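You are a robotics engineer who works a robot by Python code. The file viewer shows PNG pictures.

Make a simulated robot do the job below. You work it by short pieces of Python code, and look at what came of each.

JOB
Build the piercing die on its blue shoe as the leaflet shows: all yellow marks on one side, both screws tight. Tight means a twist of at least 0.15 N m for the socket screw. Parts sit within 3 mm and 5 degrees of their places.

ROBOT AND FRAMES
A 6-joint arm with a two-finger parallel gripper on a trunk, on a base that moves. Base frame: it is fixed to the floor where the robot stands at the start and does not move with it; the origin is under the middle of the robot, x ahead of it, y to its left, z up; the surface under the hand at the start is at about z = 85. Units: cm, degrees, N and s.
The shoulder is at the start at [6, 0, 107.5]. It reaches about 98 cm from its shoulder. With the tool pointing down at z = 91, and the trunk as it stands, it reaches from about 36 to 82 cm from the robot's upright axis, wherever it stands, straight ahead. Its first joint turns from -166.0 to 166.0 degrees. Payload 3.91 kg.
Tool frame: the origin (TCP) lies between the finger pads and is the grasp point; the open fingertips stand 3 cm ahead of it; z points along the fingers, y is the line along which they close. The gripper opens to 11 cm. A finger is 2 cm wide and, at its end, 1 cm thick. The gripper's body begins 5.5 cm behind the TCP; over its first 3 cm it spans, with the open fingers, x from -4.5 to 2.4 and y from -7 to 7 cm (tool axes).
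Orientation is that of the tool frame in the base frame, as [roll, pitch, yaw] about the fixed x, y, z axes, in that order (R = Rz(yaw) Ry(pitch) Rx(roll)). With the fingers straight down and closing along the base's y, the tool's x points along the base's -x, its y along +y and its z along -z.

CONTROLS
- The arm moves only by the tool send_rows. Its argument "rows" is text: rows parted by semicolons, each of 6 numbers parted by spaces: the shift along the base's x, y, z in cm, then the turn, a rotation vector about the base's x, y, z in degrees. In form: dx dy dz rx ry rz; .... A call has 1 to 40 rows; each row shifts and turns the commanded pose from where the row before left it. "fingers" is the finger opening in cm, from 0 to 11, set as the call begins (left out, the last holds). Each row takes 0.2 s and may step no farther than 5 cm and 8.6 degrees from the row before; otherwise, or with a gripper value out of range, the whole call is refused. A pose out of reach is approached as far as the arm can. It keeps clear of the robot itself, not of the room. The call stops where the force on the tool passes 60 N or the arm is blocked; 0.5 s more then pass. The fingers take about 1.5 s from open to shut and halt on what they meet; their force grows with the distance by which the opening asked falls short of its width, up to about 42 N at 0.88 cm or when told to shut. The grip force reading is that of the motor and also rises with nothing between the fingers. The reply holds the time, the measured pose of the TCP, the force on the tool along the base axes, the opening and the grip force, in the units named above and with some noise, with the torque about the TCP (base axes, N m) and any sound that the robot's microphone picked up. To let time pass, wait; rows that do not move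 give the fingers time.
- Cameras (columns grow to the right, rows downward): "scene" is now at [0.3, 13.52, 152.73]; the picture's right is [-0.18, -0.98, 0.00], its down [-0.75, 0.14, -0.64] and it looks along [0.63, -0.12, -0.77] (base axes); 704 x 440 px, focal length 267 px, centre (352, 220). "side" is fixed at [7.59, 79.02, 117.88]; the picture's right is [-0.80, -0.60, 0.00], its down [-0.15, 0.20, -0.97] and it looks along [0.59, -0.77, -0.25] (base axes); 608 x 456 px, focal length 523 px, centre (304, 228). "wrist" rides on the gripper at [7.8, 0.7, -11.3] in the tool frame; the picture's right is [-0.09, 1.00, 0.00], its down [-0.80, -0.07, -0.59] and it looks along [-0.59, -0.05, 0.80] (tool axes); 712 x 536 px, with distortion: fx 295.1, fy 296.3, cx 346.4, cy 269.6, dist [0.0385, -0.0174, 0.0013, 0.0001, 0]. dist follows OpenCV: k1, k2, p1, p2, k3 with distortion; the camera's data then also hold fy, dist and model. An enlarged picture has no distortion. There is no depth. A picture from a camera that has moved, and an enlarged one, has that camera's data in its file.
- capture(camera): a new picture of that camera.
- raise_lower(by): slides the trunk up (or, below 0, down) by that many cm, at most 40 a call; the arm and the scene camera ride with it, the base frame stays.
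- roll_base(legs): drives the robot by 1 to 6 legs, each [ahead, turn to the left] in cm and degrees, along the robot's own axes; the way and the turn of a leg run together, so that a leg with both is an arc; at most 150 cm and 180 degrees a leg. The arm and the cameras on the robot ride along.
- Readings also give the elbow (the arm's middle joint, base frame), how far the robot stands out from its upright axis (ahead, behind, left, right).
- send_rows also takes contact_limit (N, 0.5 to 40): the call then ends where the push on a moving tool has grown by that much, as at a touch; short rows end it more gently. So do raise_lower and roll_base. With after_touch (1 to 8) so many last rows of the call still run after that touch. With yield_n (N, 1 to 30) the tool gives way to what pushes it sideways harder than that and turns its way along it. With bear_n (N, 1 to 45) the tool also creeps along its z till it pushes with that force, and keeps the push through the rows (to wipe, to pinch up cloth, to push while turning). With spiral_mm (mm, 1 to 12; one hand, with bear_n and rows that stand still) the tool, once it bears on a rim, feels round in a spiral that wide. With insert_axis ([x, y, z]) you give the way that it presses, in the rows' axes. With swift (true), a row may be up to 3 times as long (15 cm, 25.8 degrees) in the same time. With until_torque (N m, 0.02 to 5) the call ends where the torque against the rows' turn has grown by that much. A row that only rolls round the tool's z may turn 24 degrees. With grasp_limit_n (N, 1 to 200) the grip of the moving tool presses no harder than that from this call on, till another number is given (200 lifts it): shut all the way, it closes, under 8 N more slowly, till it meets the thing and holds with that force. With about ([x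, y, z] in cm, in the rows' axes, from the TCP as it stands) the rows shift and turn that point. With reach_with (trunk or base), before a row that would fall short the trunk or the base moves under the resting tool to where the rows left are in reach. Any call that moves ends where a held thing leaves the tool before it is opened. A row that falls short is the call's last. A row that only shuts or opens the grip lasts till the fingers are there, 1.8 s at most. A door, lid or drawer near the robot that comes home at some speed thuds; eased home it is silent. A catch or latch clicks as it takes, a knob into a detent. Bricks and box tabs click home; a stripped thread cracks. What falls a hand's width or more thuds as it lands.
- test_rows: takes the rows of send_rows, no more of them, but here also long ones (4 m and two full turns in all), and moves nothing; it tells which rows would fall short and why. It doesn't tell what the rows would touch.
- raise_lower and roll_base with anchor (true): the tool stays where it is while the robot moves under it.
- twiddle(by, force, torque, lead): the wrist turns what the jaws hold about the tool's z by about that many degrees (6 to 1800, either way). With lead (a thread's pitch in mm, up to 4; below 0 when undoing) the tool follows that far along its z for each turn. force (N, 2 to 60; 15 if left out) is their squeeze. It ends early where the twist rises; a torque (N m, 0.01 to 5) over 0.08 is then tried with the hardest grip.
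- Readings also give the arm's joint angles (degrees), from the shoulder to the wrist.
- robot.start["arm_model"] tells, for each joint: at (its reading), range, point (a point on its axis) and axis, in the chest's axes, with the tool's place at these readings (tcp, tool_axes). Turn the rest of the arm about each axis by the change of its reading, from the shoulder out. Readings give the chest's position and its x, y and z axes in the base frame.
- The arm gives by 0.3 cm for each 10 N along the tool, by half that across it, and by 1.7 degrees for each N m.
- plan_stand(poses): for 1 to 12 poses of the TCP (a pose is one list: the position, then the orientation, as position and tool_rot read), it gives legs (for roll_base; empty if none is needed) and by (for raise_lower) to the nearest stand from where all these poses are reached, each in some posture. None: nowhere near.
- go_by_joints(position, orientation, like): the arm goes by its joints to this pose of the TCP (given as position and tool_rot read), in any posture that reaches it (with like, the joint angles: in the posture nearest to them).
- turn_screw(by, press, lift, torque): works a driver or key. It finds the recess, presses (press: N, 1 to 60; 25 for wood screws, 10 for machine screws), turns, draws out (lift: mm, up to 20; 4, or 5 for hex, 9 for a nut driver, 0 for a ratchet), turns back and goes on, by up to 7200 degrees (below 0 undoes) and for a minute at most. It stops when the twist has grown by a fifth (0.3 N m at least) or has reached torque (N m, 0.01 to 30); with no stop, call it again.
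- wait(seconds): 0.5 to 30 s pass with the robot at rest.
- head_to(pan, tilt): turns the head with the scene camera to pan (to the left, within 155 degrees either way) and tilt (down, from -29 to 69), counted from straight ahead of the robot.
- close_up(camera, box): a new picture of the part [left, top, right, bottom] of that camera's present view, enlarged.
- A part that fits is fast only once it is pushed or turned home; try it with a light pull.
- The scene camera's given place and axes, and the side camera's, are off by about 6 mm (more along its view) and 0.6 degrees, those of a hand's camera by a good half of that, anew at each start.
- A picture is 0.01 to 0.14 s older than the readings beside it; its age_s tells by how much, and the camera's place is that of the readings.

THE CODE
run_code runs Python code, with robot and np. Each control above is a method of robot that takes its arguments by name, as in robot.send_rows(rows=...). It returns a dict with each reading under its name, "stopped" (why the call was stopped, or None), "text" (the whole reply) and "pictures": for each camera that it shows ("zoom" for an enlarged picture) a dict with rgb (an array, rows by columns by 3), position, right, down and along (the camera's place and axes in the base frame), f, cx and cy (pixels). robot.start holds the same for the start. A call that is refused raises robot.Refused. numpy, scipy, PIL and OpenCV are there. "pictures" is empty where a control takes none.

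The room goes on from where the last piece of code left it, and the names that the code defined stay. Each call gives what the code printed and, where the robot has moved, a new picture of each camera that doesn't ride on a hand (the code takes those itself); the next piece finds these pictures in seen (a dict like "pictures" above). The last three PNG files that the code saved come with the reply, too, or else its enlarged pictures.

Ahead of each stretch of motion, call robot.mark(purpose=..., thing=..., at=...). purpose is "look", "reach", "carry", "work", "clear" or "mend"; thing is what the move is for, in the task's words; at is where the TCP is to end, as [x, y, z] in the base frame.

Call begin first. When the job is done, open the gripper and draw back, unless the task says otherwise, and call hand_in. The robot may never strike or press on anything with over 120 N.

Request:
begin()

```text
The code runs in /workdir/runs/start0.
clock: 0.0
position: [47.59, -0.1, 120.06]
tool_rot: [179.9, 0.0, 180.0]
contact_force: [-0.6, 0.4, -0.5]
ft_torque: [-0.02, 0.0, 0.01]
opening: 10.96
gripper_force: 0.0
joint angles: [0.1, 2.0, 0.0, 104.2, 0.0, 73.8, -0.1]
elbow: [10.96, 0.13, 147.3]
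trunk travel left (down, up): [-50.0, 11.0]
robot x, y, heading: [-0.01, 0.43, 0.0]
stands out: [52.3, 26.0, 26.3, 26.3]
chest position: [0.05, -0.05, 107.44]
chest axes: [[1.0, 0.0, -0.0001], [0.0, 1.0, 0.0], [0.0001, 0.0, 1.0]]
head pan, tilt: [-10.5, 50.1]
at 0 s; pictures: scene, side
```

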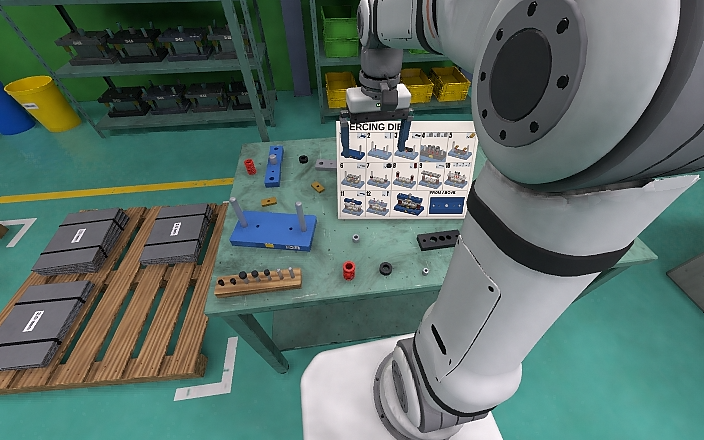

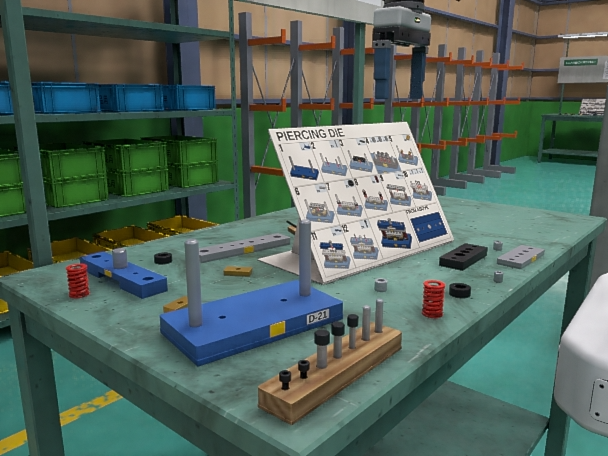

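```python
from PIL import Image
import os
print(robot.start.keys())
print(robot.start["arm_model"])
def save(p,name):
    Image.fromarray(p['rgb']).save(name)
r=robot.close_up(camera="scene",box=[330,115,490,225])
print(r['text'])
z=r['pictures']['zoom']; print(z['rgb'].shape, {k:v for k,v in z.items() if k!='rgb'})
save(z,'leaf_scene.png')
r=robot.close_up(camera="side",box=[260,115,460,290])
save(r['pictures']['zoom'],'leaf_side.png')
r=robot.capture(camera="wrist")
w=r['pictures']['wrist']; print({k:v for k,v in w.items() if k!='rgb'})
save(w,'wrist0.png')
```

```text
dict_keys(['stopped', 'text', 'clock', 'position', 'tool_rot', 'contact_force', 'ft_torque', 'opening', 'gripper_force', 'joint angles', 'elbow', 'trunk travel left (down, up)', 'robot x, y, heading', 'stands out', 'chest position', 'chest axes', 'head pan, tilt', 'pictures', 'arm_model'])
{'at': [0.1, 2.0, 0.0, 104.2, 0.0, 73.81, -0.1], 'range': [[-164.0, 164.0], [-84.0, 118.0], [0.0, 0.0], [2.0, 147.0], [-164.0, 164.0], [-115.0, 115.0], [-172.0, 172.0]], 'point': [[5.99, 0.0, -15.98], [5.99, 0.0, 0.02], [6.41, 0.0, 12.01], [11.16, -0.01, 39.86], [23.59, -0.03, 40.19], [47.75, -0.08, 33.17], [47.75, -0.08, 26.17]], 'axis': [[0.0001, 0.0, -1.0], [0.0018, 1.0, 0.0], [0.0, 0.0, 0.0], [0.0018, 1.0, 0.0], [0.9603, -0.0017, -0.2788], [0.0017, 1.0, 0.0], [0.0001, 0.0, -1.0]], 'slides': [False, False, False, False, False, False, False], 'tcp': [47.75, -0.08, 12.67], 'tool_axes': [[-1.0, 0.0, -0.0001], [0.0, 1.0, 0.0], [0.0001, 0.0, -1.0]]}
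4.00 times; it has an f, cx and cy of its own
(440, 704, 3) {'position': array([  0.3 ,  13.52, 152.73]), 'right': array([-0.1829, -0.9831,  0.    ]), 'down': array([-0.754 ,  0.1402, -0.6417]), 'along': array([ 0.6309, -0.1174, -0.7669]), 'f': 1066.4, 'cx': 120.0, 'cy': 420.0, 'age_s': 0.043}
{'position': array([ 39.94,   0.66, 131.46]), 'right': array([8.750e-02, 9.961e-01, 4.000e-04]), 'down': array([ 0.8013, -0.0706,  0.594 ]), 'along': array([ 0.5917, -0.0516, -0.8044]), 'f': 295.1, 'cx': 346.4, 'cy': 269.6, 'fy': 296.3, 'dist': array([ 0.0385, -0.0174,  0.0013,  0.0001,  0.    ]), 'model': 'radial', 'age_s': 0.038}
at 0 s; pictures: leaf_scene.png, leaf_side.png, wrist0.png
```

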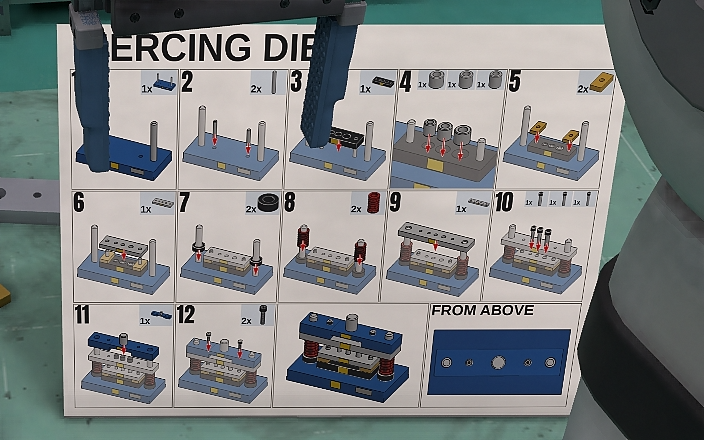

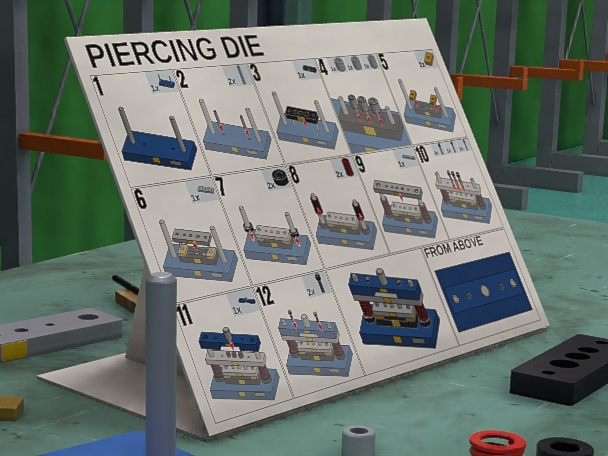

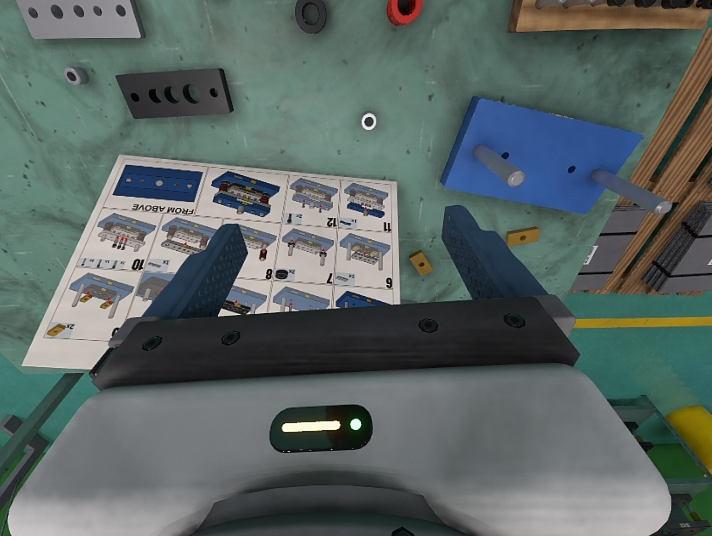

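```python
def zoom(cam,box,name=None,up=1):
    r=robot.close_up(camera=cam,box=list(box))
    z=r['pictures']['zoom']
    if name:
        im=Image.fromarray(z['rgb'])
        if up!=1: im=im.resize((int(im.width*up),int(im.height*up)),Image.LANCZOS)
        im.save(name)
    return z
zoom("scene",[338,125,422,170],'a.png',2)
zoom("scene",[400,125,484,170],'b.png',2)
zoom("scene",[335,160,419,222],'c.png',2)
```

```text
at 0 s; pictures: a.png, b.png, c.png
```

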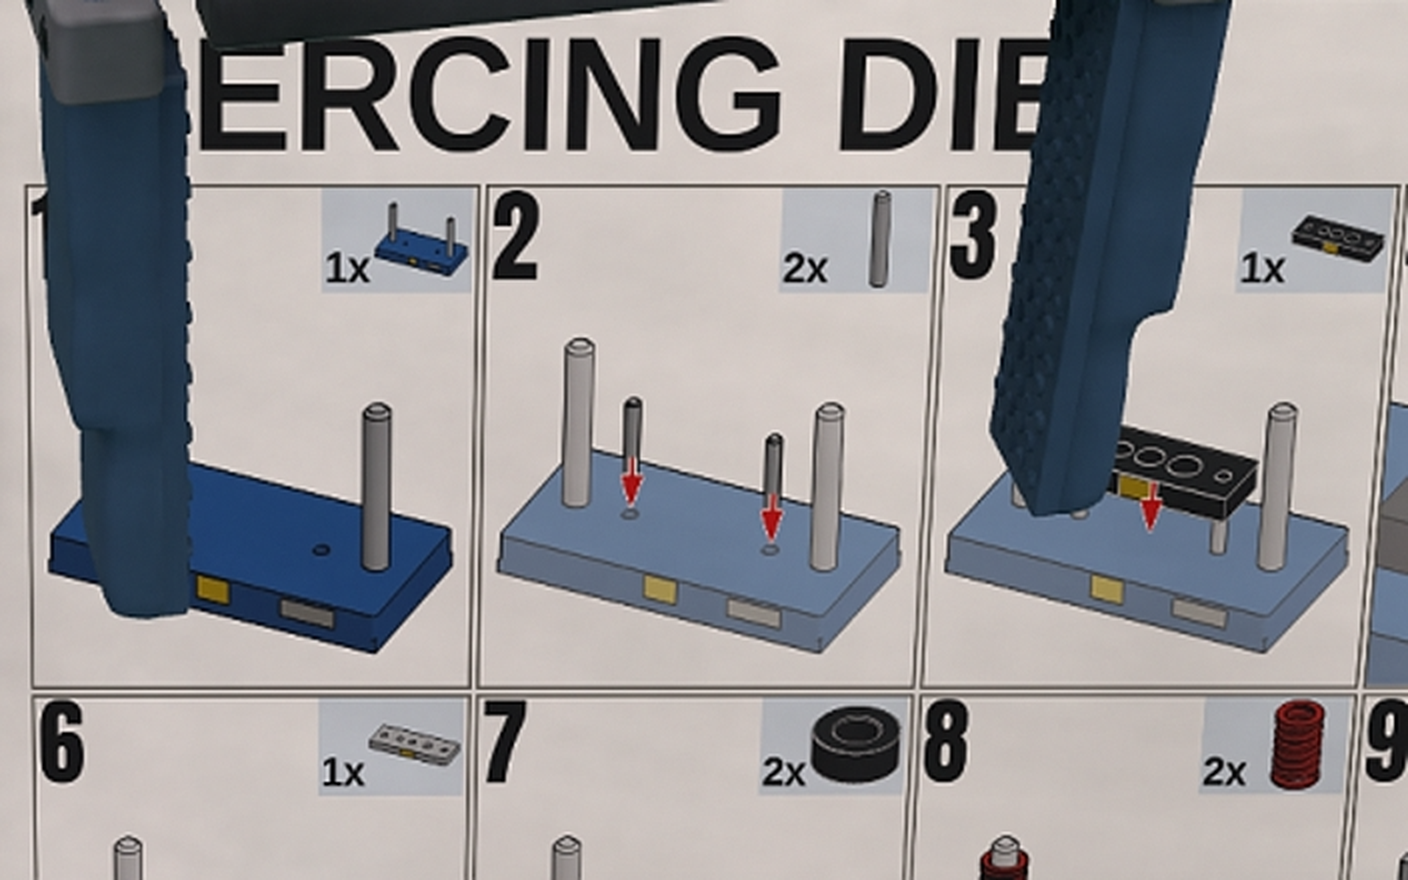

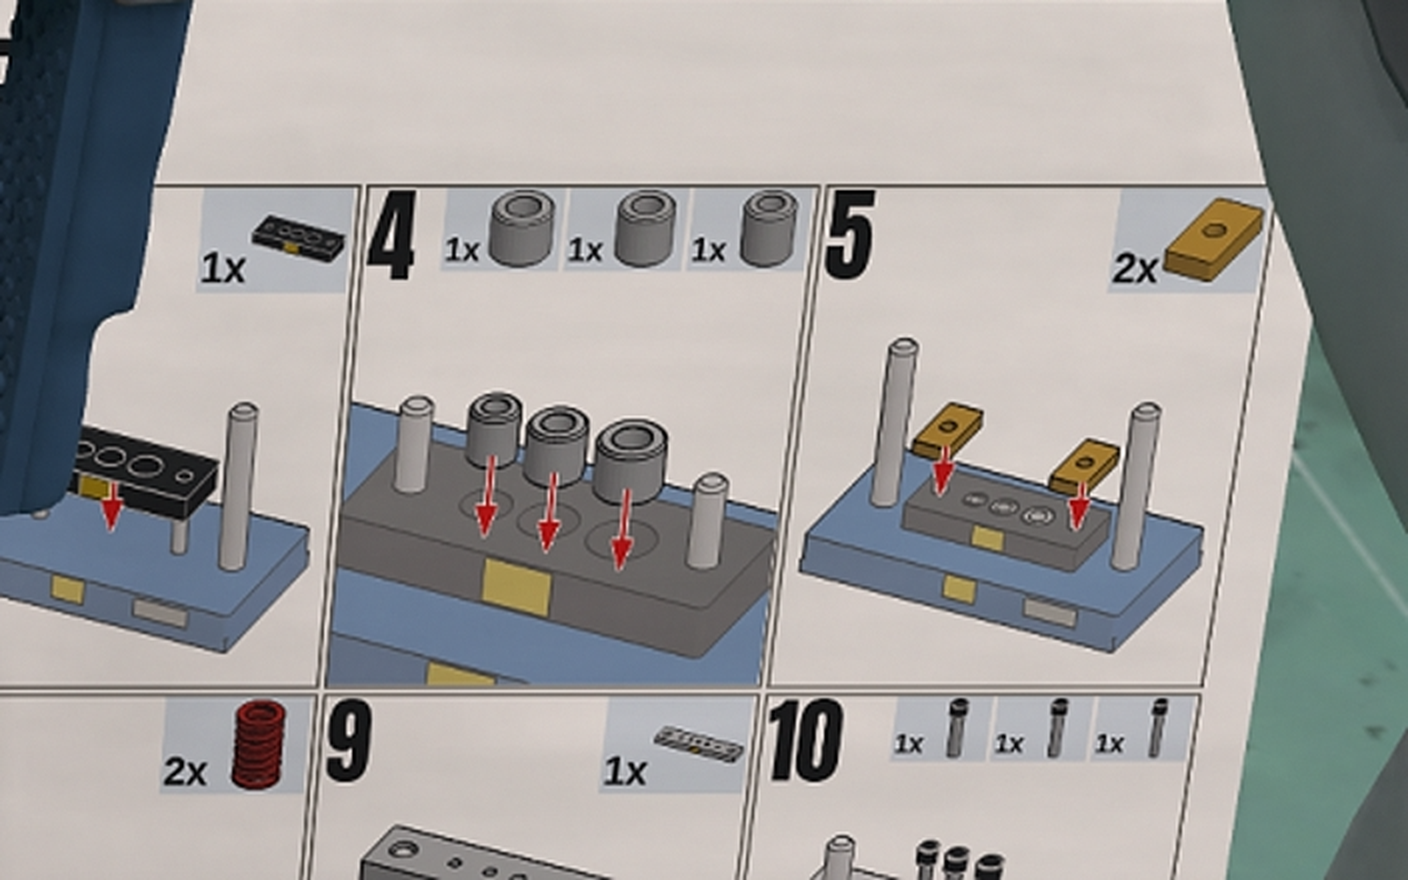

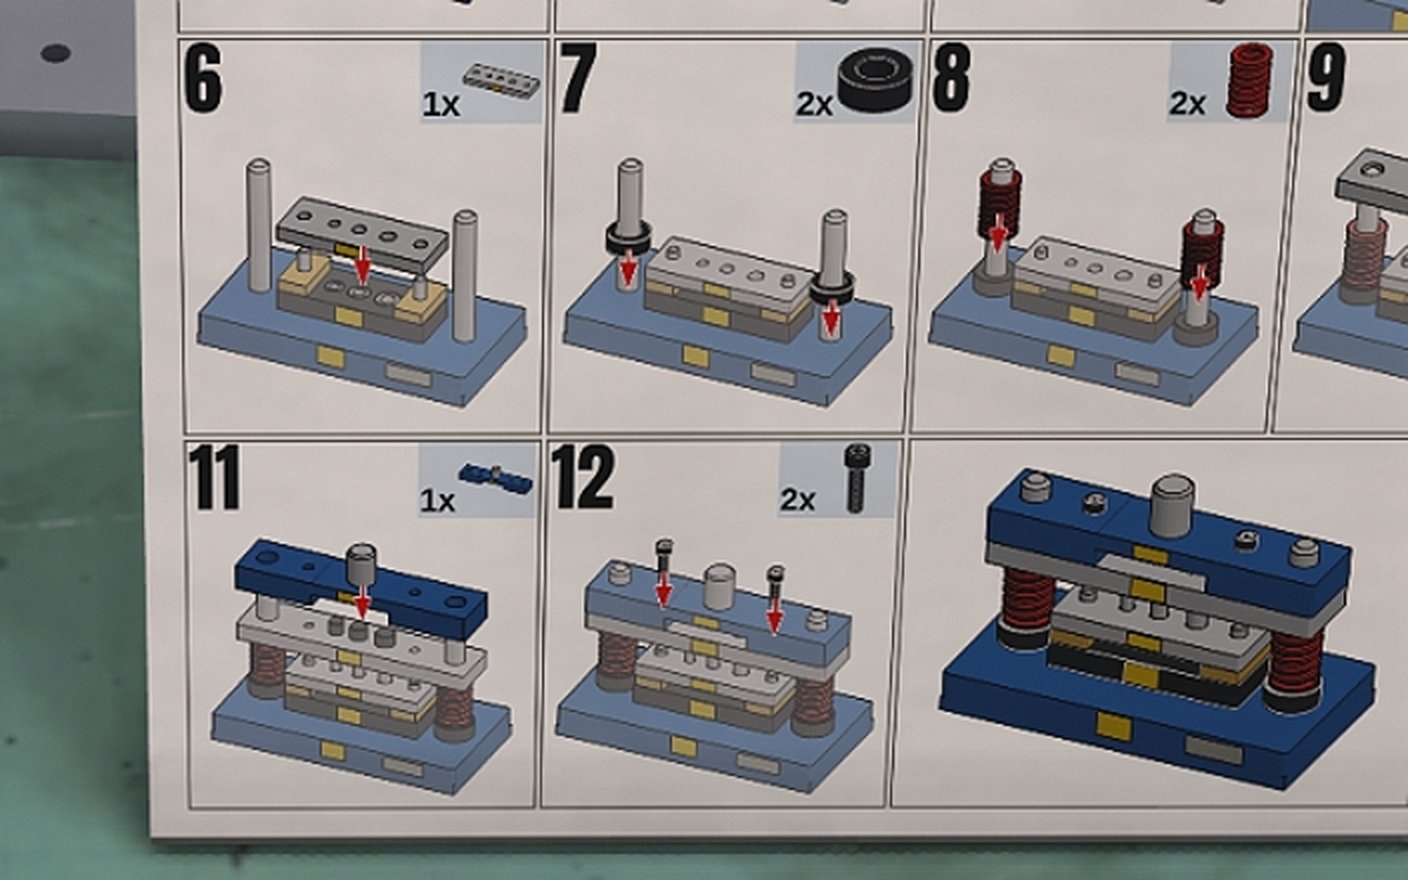

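```python
zoom("scene",[400,160,484,222],'a.png',2)
zoom("scene",[220,135,340,215],'b.png',2)
zoom("scene",[205,190,335,305],'c.png',2)
```

```text
at 0 s; pictures: a.png, b.png, c.png
```

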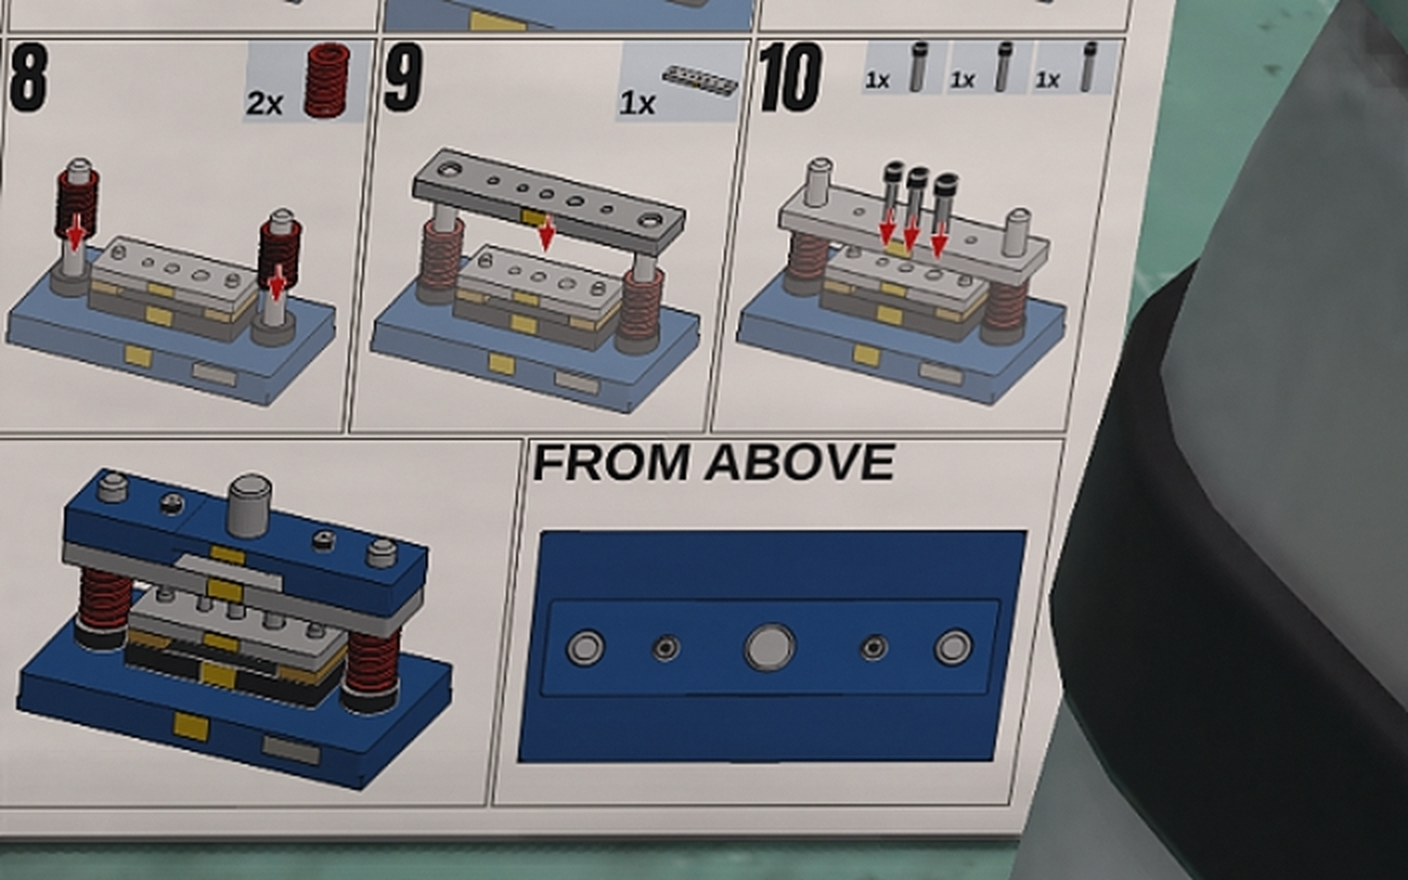

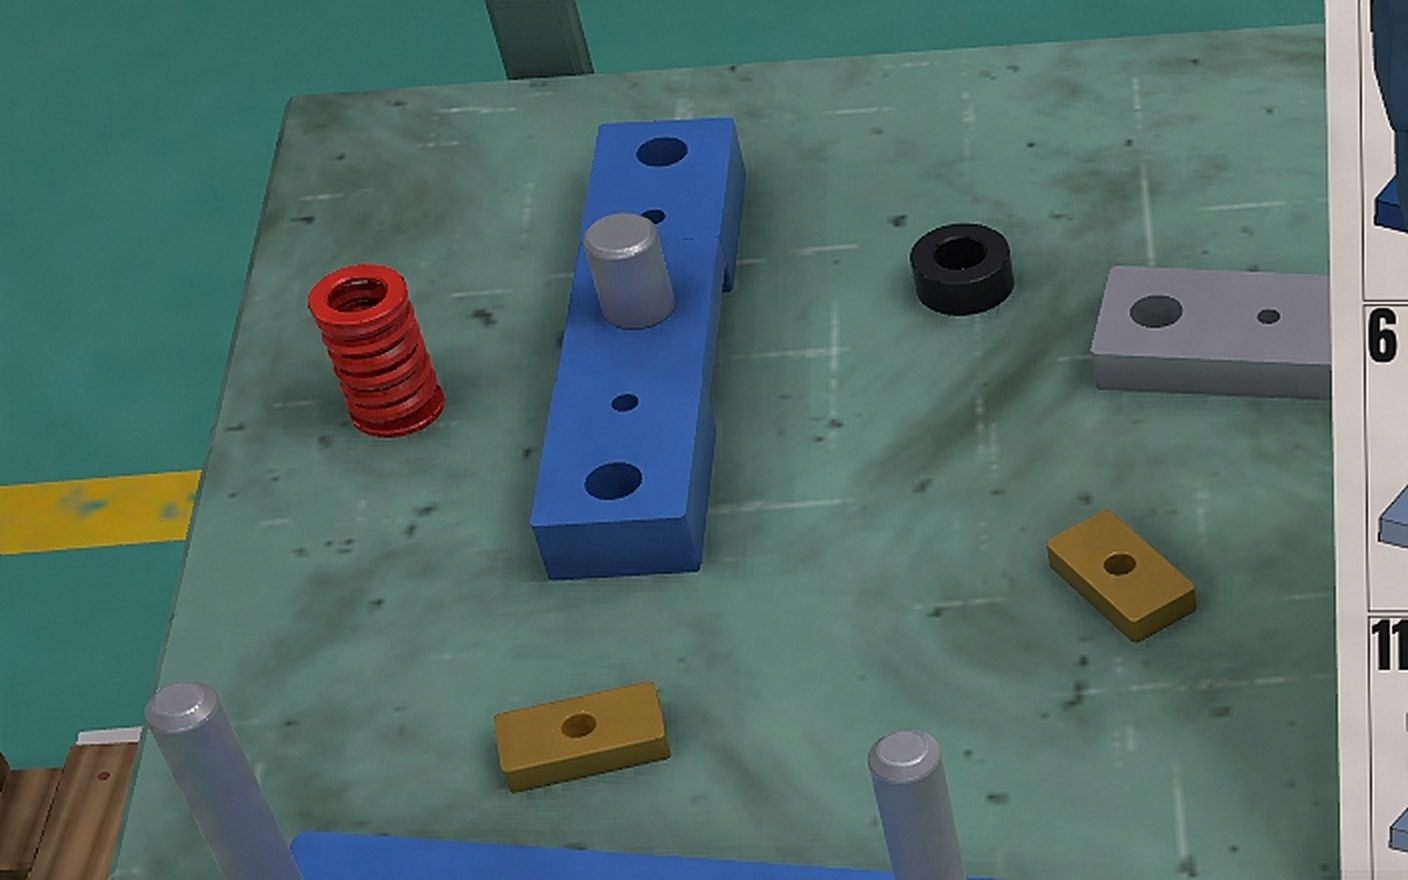

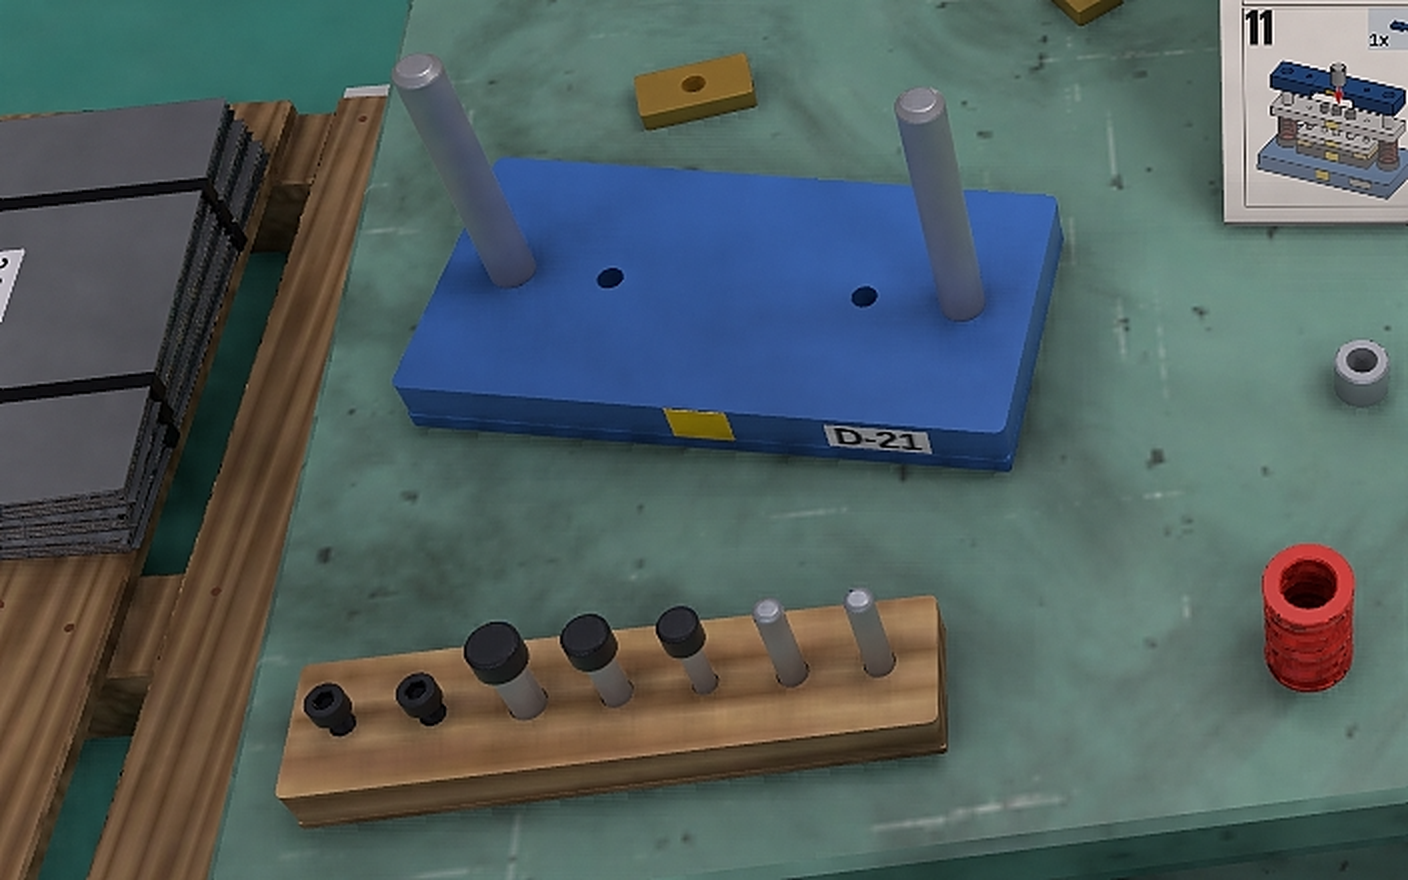

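```python
zoom("side",[50,210,230,330],'a.png',2)
zoom("side",[245,280,415,430],'b.png',2)
zoom("side",[365,225,555,330],'c.png',2)
```

```text
at 0 s; pictures: a.png, b.png, c.png
```

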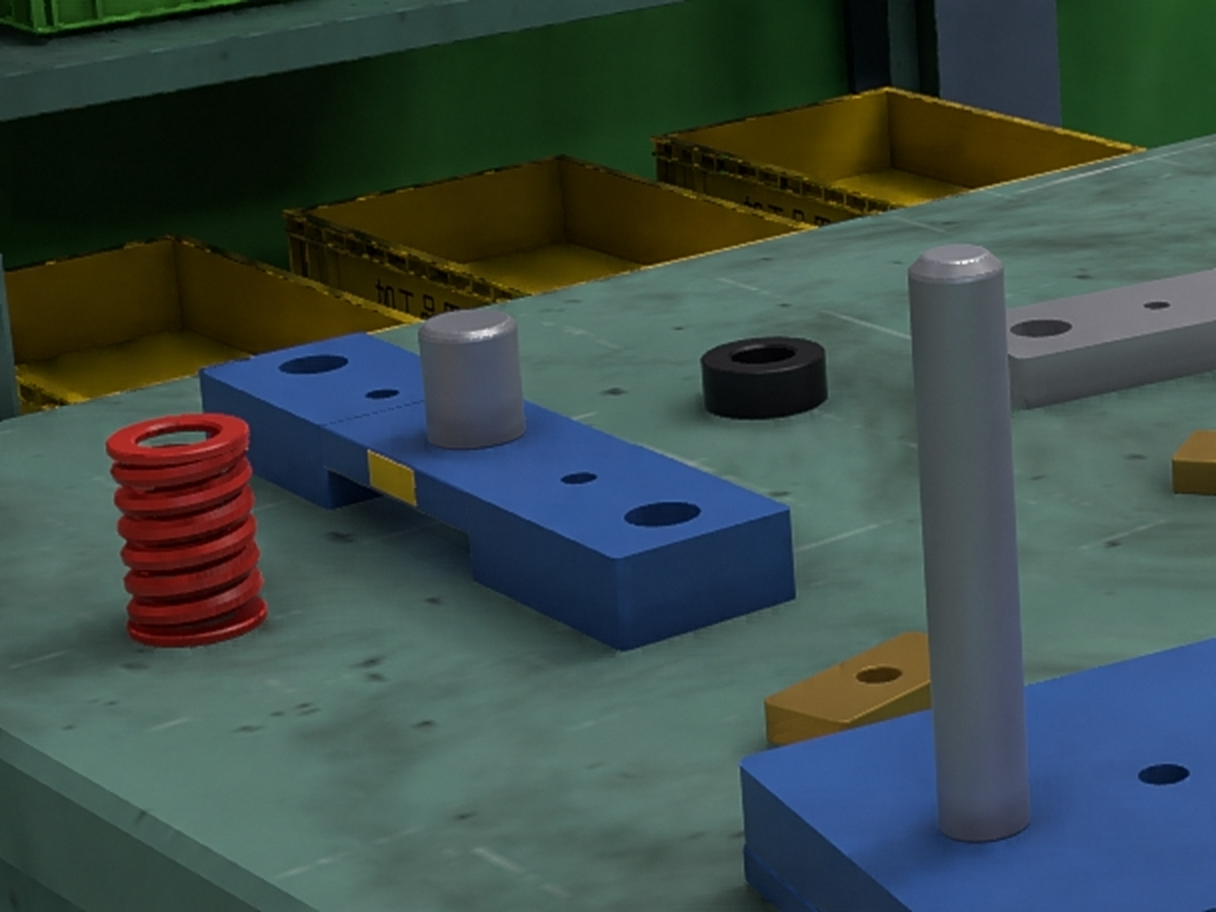

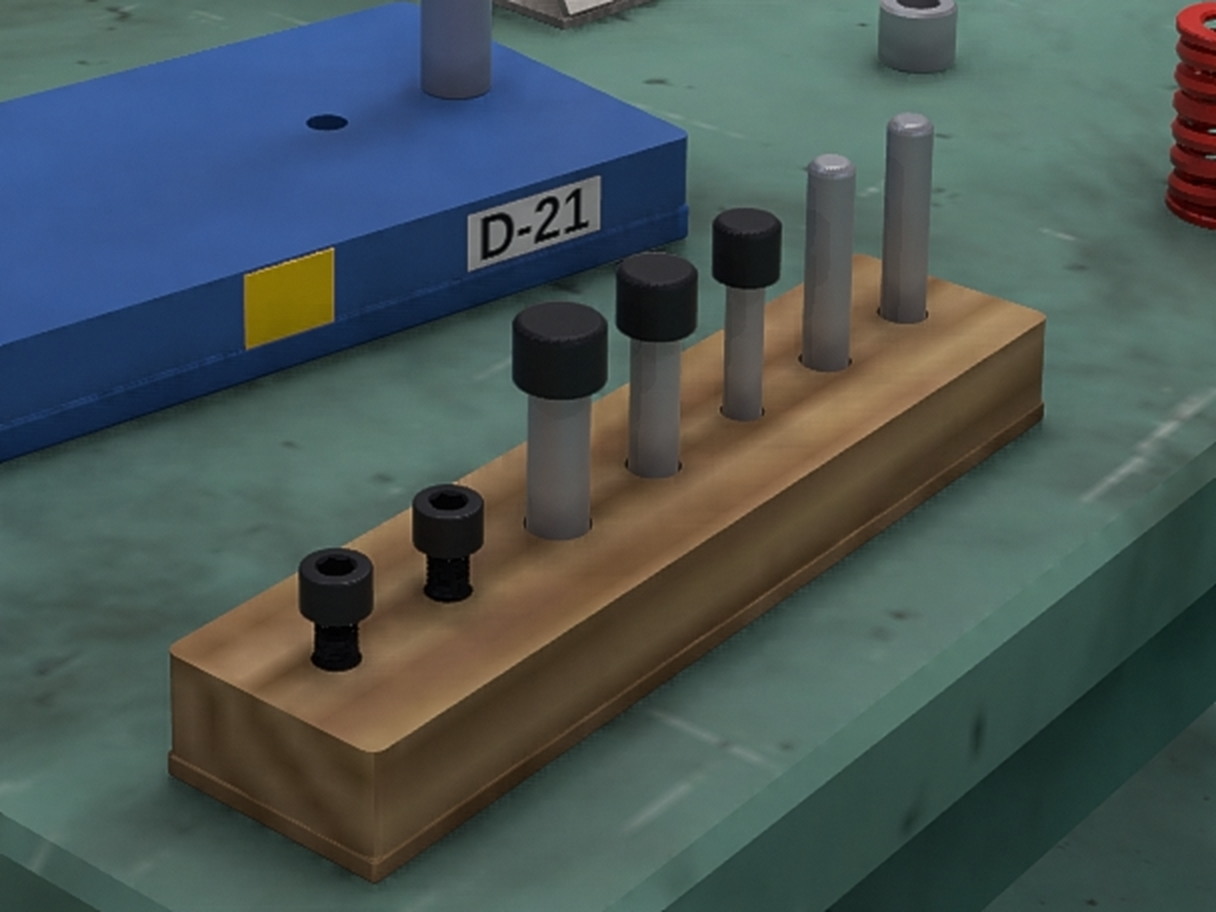

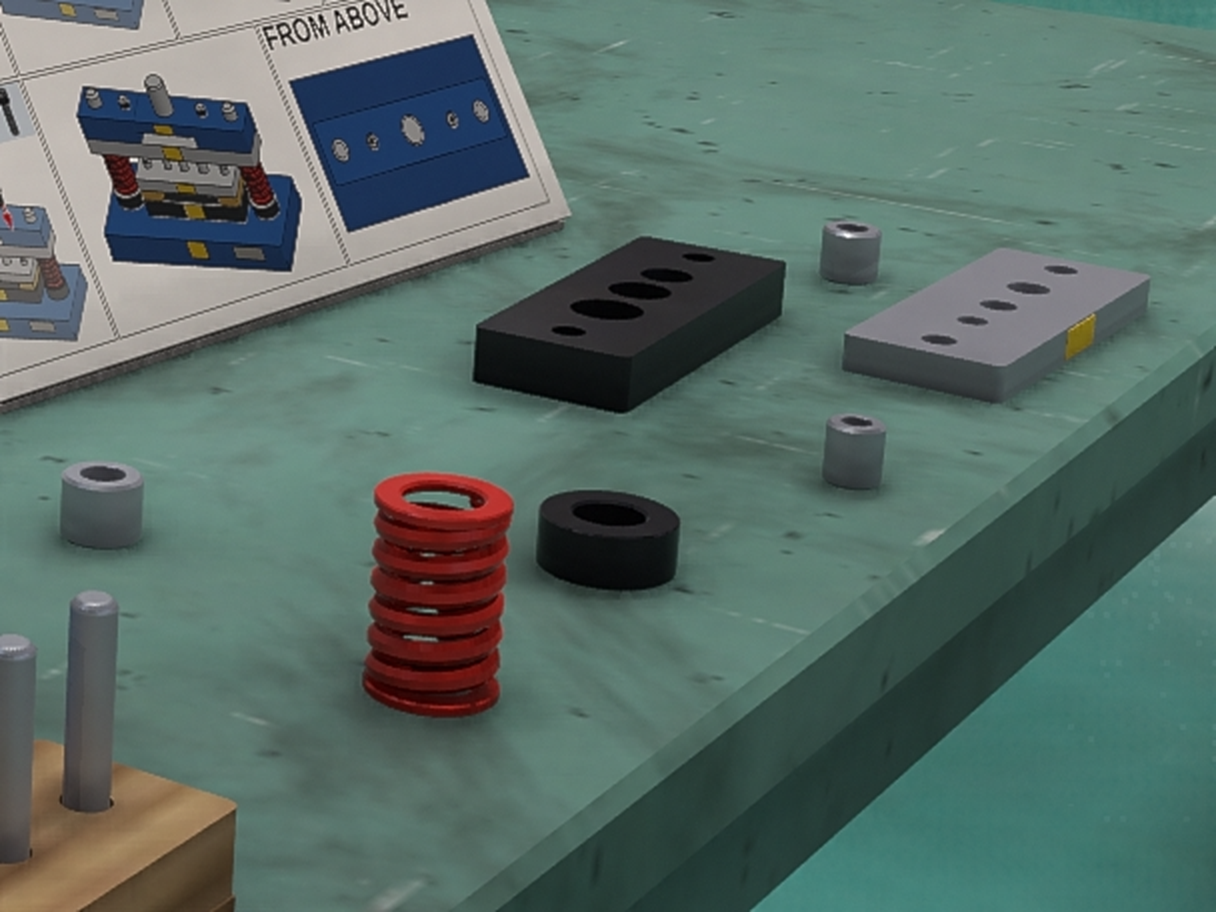

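```python
zoom("side",[190,200,330,290],'a.png',2)
zoom("side",[262,205,330,256],'b.png',2)
zoom("wrist",[0,0,260,190],'c.png',2)
```

```text
at 0 s; pictures: a.png, b.png, c.png
```

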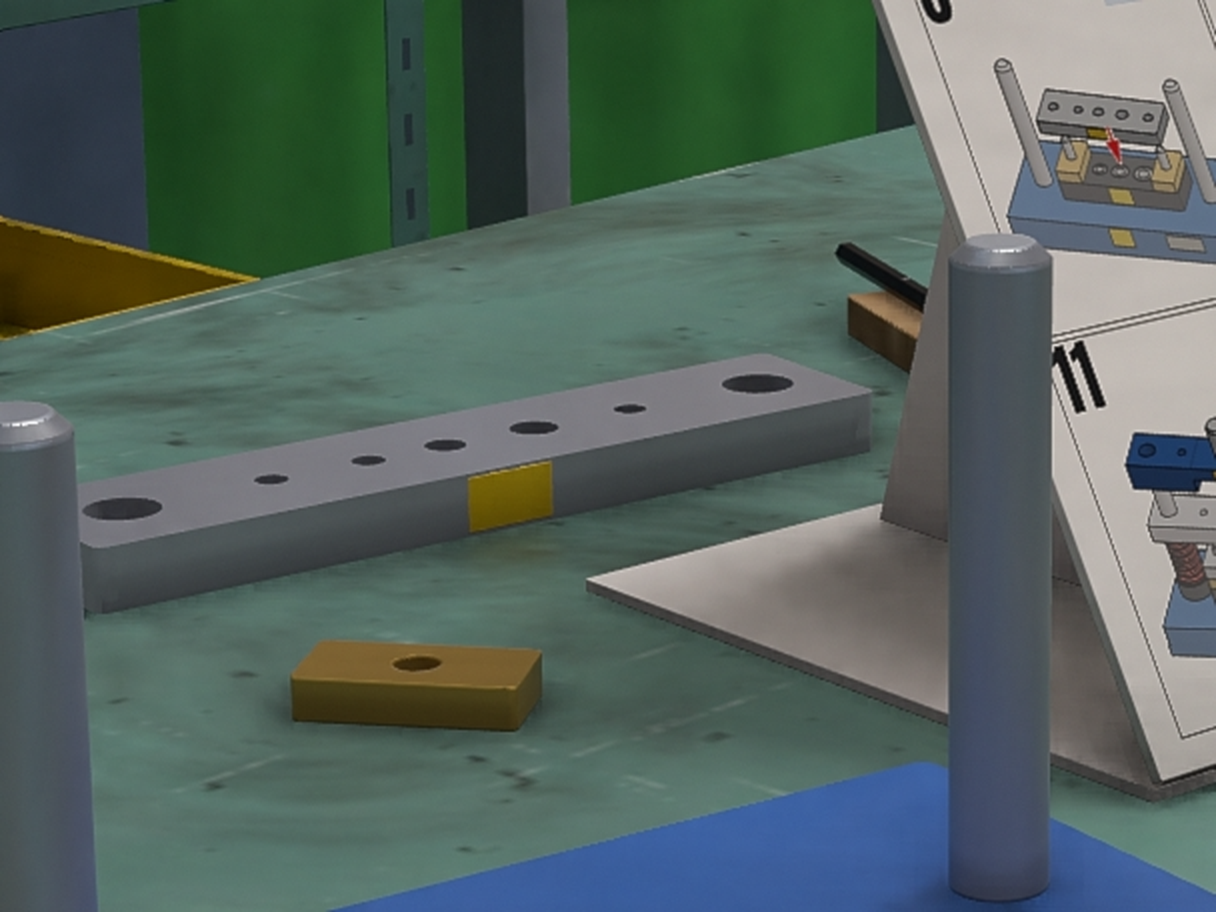

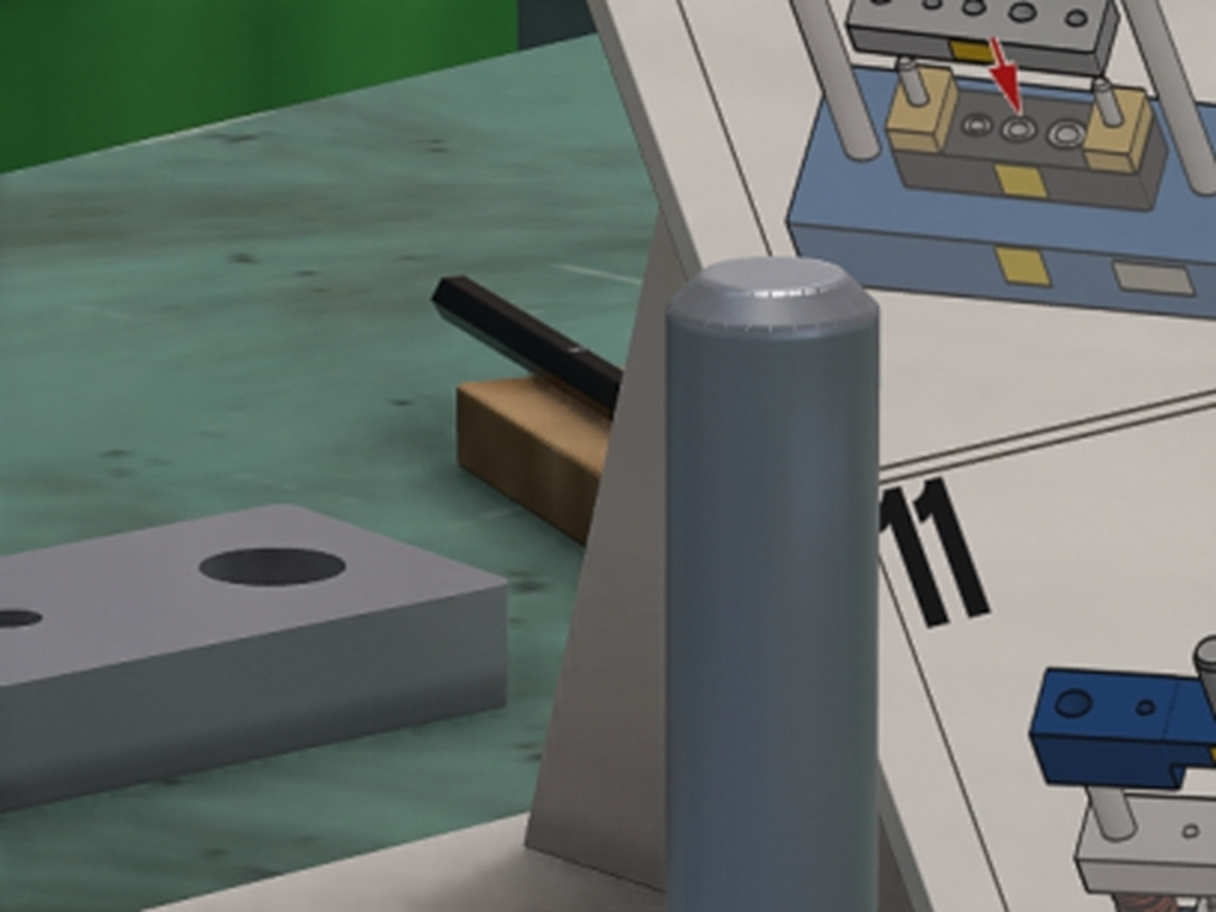

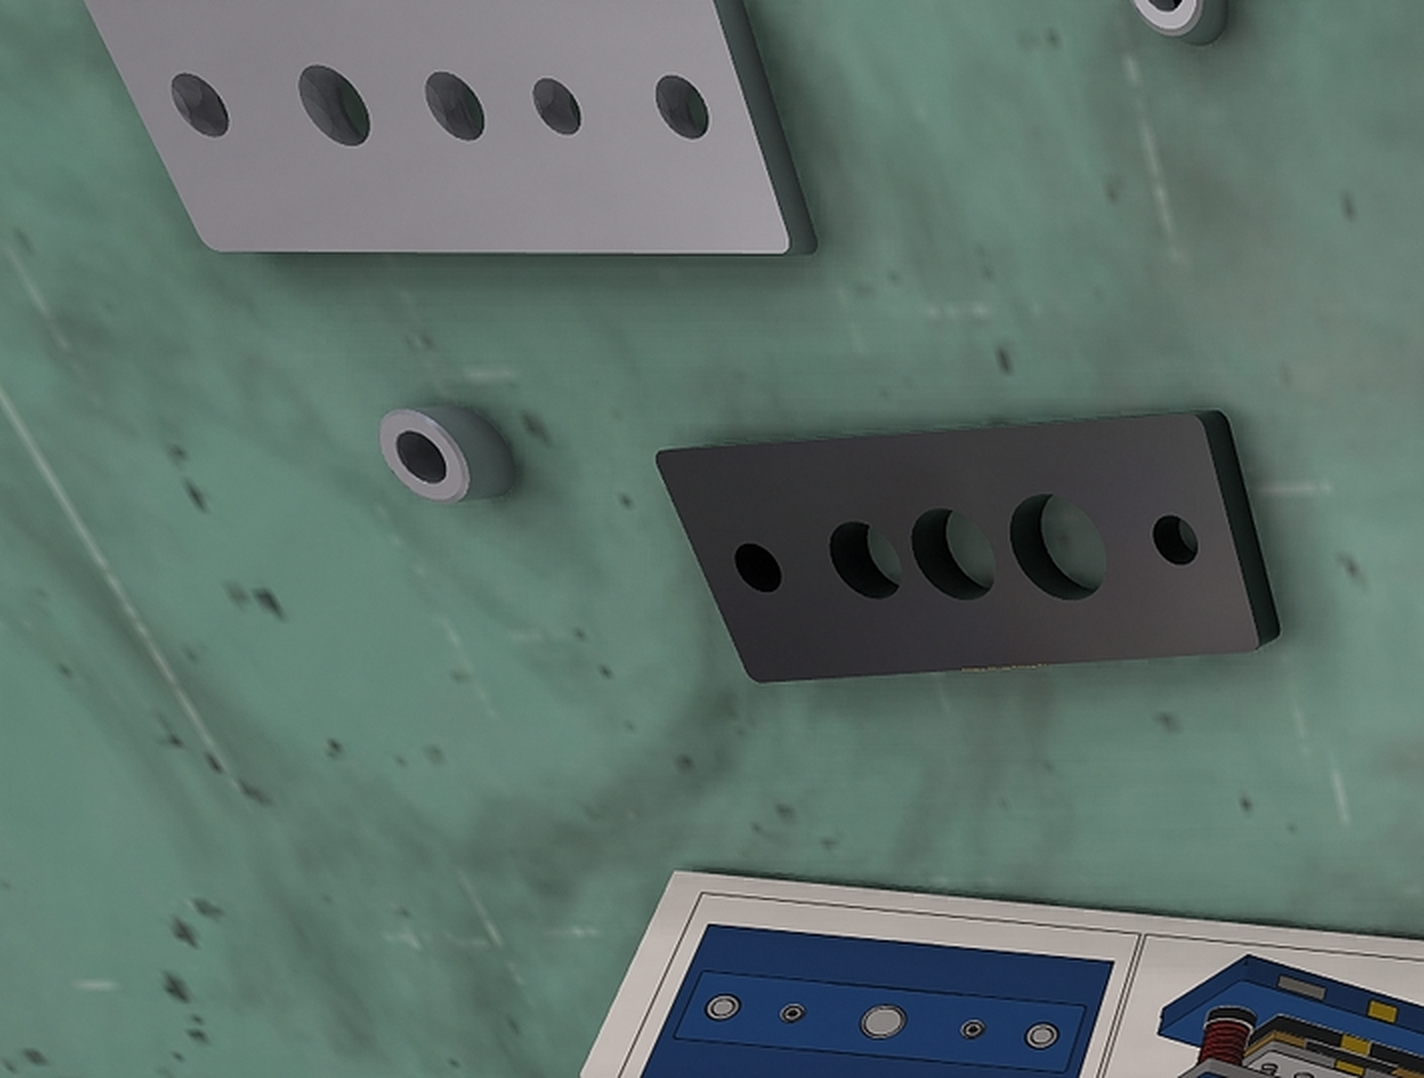

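```python
import cv2, pickle
from scipy.spatial.transform import Rotation as Rot
from scipy.optimize import least_squares
np.set_printoptions(precision=3,suppress=True,linewidth=150)
def camR(p): 
    M=np.array([p['right'],p['down'],p['along']]).T
    u,s,vt=np.linalg.svd(M); return u@vt
def ray(p,u,v):
    fy=p.get('fy',p['f'])
    x=(u-p['cx'])/p['f']; y=(v-p['cy'])/fy
    if 'dist' in p and p['dist'] is not None:
        K=np.array([[p['f'],0,p['cx']],[0,fy,p['cy']],[0,0,1.]])
        x,y=cv2.undistortPoints(np.array([[[u,v]]],float),K,np.array(p['dist'],float))[0,0]
    d=camR(p)@np.array([x,y,1.]); return np.array(p['position'],float),d/np.linalg.norm(d)
def onz(p,u,v,z):
    o,d=ray(p,u,v); return o+d*(z-o[2])/d[2]
def tri(rs):
    A=np.zeros((3,3));b=np.zeros(3)
    for o,d in rs:
        P=np.eye(3)-np.outer(d,d);A+=P;b+=P@o
    X=np.linalg.solve(A,b)
    return X,[round(float(np.linalg.norm(np.cross(X-o,d))),3) for o,d in rs]
Z={}
Z['sc_far']=zoom("scene",[220,135,340,215])
Z['sc_shoe']=zoom("scene",[205,190,335,305])
Z['sd_far']=zoom("side",[50,210,230,330])
Z['sd_rack']=zoom("side",[245,280,415,430])
Z['sd_right']=zoom("side",[365,225,555,330])
Z['sd_plate']=zoom("side",[190,200,330,290])
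Z['w_right']=zoom("wrist",[0,0,260,190])
Z['sc_mid']=zoom("scene",[335,215,475,295],'a.png',2)
Z['w_shoe']=zoom("wrist",[430,80,690,270],'b.png',2)
Z['sd_shoe']=zoom("side",[150,210,355,375],'c.png',2)
for k,z in Z.items(): print(k,{a:b for a,b in z.items() if a!='rgb'})
def R2(k,u,v): return ray(Z[k],u/2,v/2)
print('pillarL top',tri([R2('sc_far',181,705),R2('sd_far',957,254)]))
print('pillarR top',tri([R2('sc_shoe',920,102),R2('sd_plate',1000,243)]))
print('holeL',tri([R2('sc_shoe',610,278),R2('sd_far',1164,774)]))
print('holeR',tri([R2('sc_shoe',864,296),R2('sd_rack',327,122)]))
print('dowel1',tri([R2('sc_shoe',859,598),R2('sd_rack',910,119)]))
print('dowel2',tri([R2('sc_shoe',767,609),R2('sd_rack',830,161)]))
print('p1',tri([R2('sc_shoe',680,625),R2('sd_rack',747,220)]))
print('p2',tri([R2('sc_shoe',587,635),R2('sd_rack',657,267)]))
print('p3',tri([R2('sc_shoe',495,645),R2('sd_rack',560,319)]))
print('s1',tri([R2('sc_shoe',417,689),R2('sd_rack',448,498)]))
print('s2',tri([R2('sc_shoe',325,700),R2('sd_rack',336,564)]))
print('top hole near',tri([R2('sc_far',613,481),R2('sd_far',662,514)]))
print('top hole far',tri([R2('sc_far',662,152),R2('sd_far',313,364)]))
print('shank',tri([R2('sc_far',620,234),R2('sd_far',468,322)]))
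print('spring far',tri([R2('sc_far',357,293),R2('sd_far',178,436)]))
print('collar far',tri([R2('sc_far',960,253),R2('sd_far',764,354)]))
print('pp hole',tri([R2('sc_far',1156,311),R2('sd_plate',122,508)]))
print('brass1',tri([R2('sc_far',578,725),R2('sd_far',879,674)]))
print('brass2',tri([R2('sc_far',1120,564),R2('sd_plate',417,663)]))
```

```text
sc_far {'position': array([  0.3 ,  13.52, 152.73]), 'right': array([-0.183, -0.983,  0.   ]), 'down': array([-0.754,  0.14 , -0.642]), 'along': array([ 0.631, -0.117, -0.767]), 'f': 1466.3, 'cx': 748.0, 'cy': 467.5, 'age_s': 0.043}
sc_shoe {'position': array([  0.3 ,  13.52, 152.73]), 'right': array([-0.183, -0.983,  0.   ]), 'down': array([-0.754,  0.14 , -0.642]), 'along': array([ 0.631, -0.117, -0.767]), 'f': 1020.0, 'cx': 665.7, 'cy': 114.8, 'age_s': 0.043}
sd_far {'position': array([  7.59,  79.02, 117.88]), 'right': array([-0.796, -0.605,  0.   ]), 'down': array([-0.151,  0.199, -0.968]), 'along': array([ 0.586, -0.771, -0.25 ]), 'f': 1766.4, 'cx': 858.0, 'cy': 86.1, 'age_s': 0.046}
sd_rack {'position': array([  7.59,  79.02, 117.88]), 'right': array([-0.796, -0.605,  0.   ]), 'down': array([-0.151,  0.199, -0.968]), 'along': array([ 0.586, -0.771, -0.25 ]), 'f': 1589.8, 'cx': 225.0, 'cy': -158.1, 'age_s': 0.046}
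sd_right {'position': array([  7.59,  79.02, 117.88]), 'right': array([-0.796, -0.605,  0.   ]), 'down': array([-0.151,  0.199, -0.968]), 'along': array([ 0.586, -0.771, -0.25 ]), 'f': 1673.4, 'cx': -195.2, 'cy': 69.6, 'age_s': 0.046}
sd_plate {'position': array([  7.59,  79.02, 117.88]), 'right': array([-0.796, -0.605,  0.   ]), 'down': array([-0.151,  0.199, -0.968]), 'along': array([ 0.586, -0.771, -0.25 ]), 'f': 2271.1, 'cx': 495.1, 'cy': 154.2, 'age_s': 0.046}
w_right {'position': array([ 39.94,   0.66, 131.46]), 'right': array([0.087, 0.996, 0.   ]), 'down': array([ 0.801, -0.071,  0.594]), 'along': array([ 0.592, -0.052, -0.804]), 'f': 799.9, 'cx': 942.0, 'cy': 741.5, 'age_s': 0.038}
sc_mid {'position': array([  0.3 ,  13.52, 152.73]), 'right': array([-0.183, -0.983,  0.   ]), 'down': array([-0.754,  0.14 , -0.642]), 'along': array([ 0.631, -0.117, -0.767]), 'f': 1340.6, 'cx': 85.5, 'cy': 44.0, 'age_s': 0.043}
w_shoe {'position': array([ 39.94,   0.66, 131.46]), 'right': array([0.087, 0.996, 0.   ]), 'down': array([ 0.801, -0.071,  0.594]), 'along': array([ 0.592, -0.052, -0.804]), 'f': 819.0, 'cx': -229.2, 'cy': 528.4, 'age_s': 0.038}
sd_shoe {'position': array([  7.59,  79.02, 117.88]), 'right': array([-0.796, -0.605,  0.   ]), 'down': array([-0.151,  0.199, -0.968]), 'along': array([ 0.586, -0.771, -0.25 ]), 'f': 1445.2, 'cx': 446.3, 'cy': 49.7, 'age_s': 0.046}
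pillarL top (array([57.568, 36.71 , 99.718]), [0.113, 0.113])
pillarR top (array([52.925, 18.868, 99.476]), [0.179, 0.179])
holeL (array([56.543, 32.916, 88.049]), [0.16, 0.16])
holeR (array([53.888, 22.84 , 87.894]), [0.19, 0.19])
dowel1 (array([37.642, 22.946, 91.953]), [0.32, 0.32])
dowel2 (array([37.777, 26.009, 91.988]), [0.332, 0.332])
p1 (array([37.899, 28.964, 91.687]), [0.35, 0.35])
p2 (array([38.026, 32.001, 91.767]), [0.342, 0.342])
p3 (array([38.18 , 34.995, 91.795]), [0.336, 0.336])
s1 (array([38.301, 38.255, 89.559]), [0.319, 0.319])
s2 (array([38.418, 41.268, 89.597]), [0.314, 0.314])
top hole near (array([78.585, 28.836, 87.683]), [0.051, 0.051])
top hole far (array([96.802, 27.133, 87.717]), [0.01, 0.01])
shank (array([87.694, 27.934, 90.807]), [0.009, 0.009])
spring far (array([86.616, 36.779, 90.302]), [0.052, 0.052])
collar far (array([90.192, 16.707, 86.634]), [0.027, 0.027])
pp hole (array([85.54 , 10.053, 86.67 ]), [0.059, 0.059])
brass1 (array([68.834, 30.188, 86.279]), [0.098, 0.098])
brass2 (array([73.381, 12.67 , 86.032]), [0.113, 0.113])
at 0 s; pictures: a.png, b.png, c.png
```

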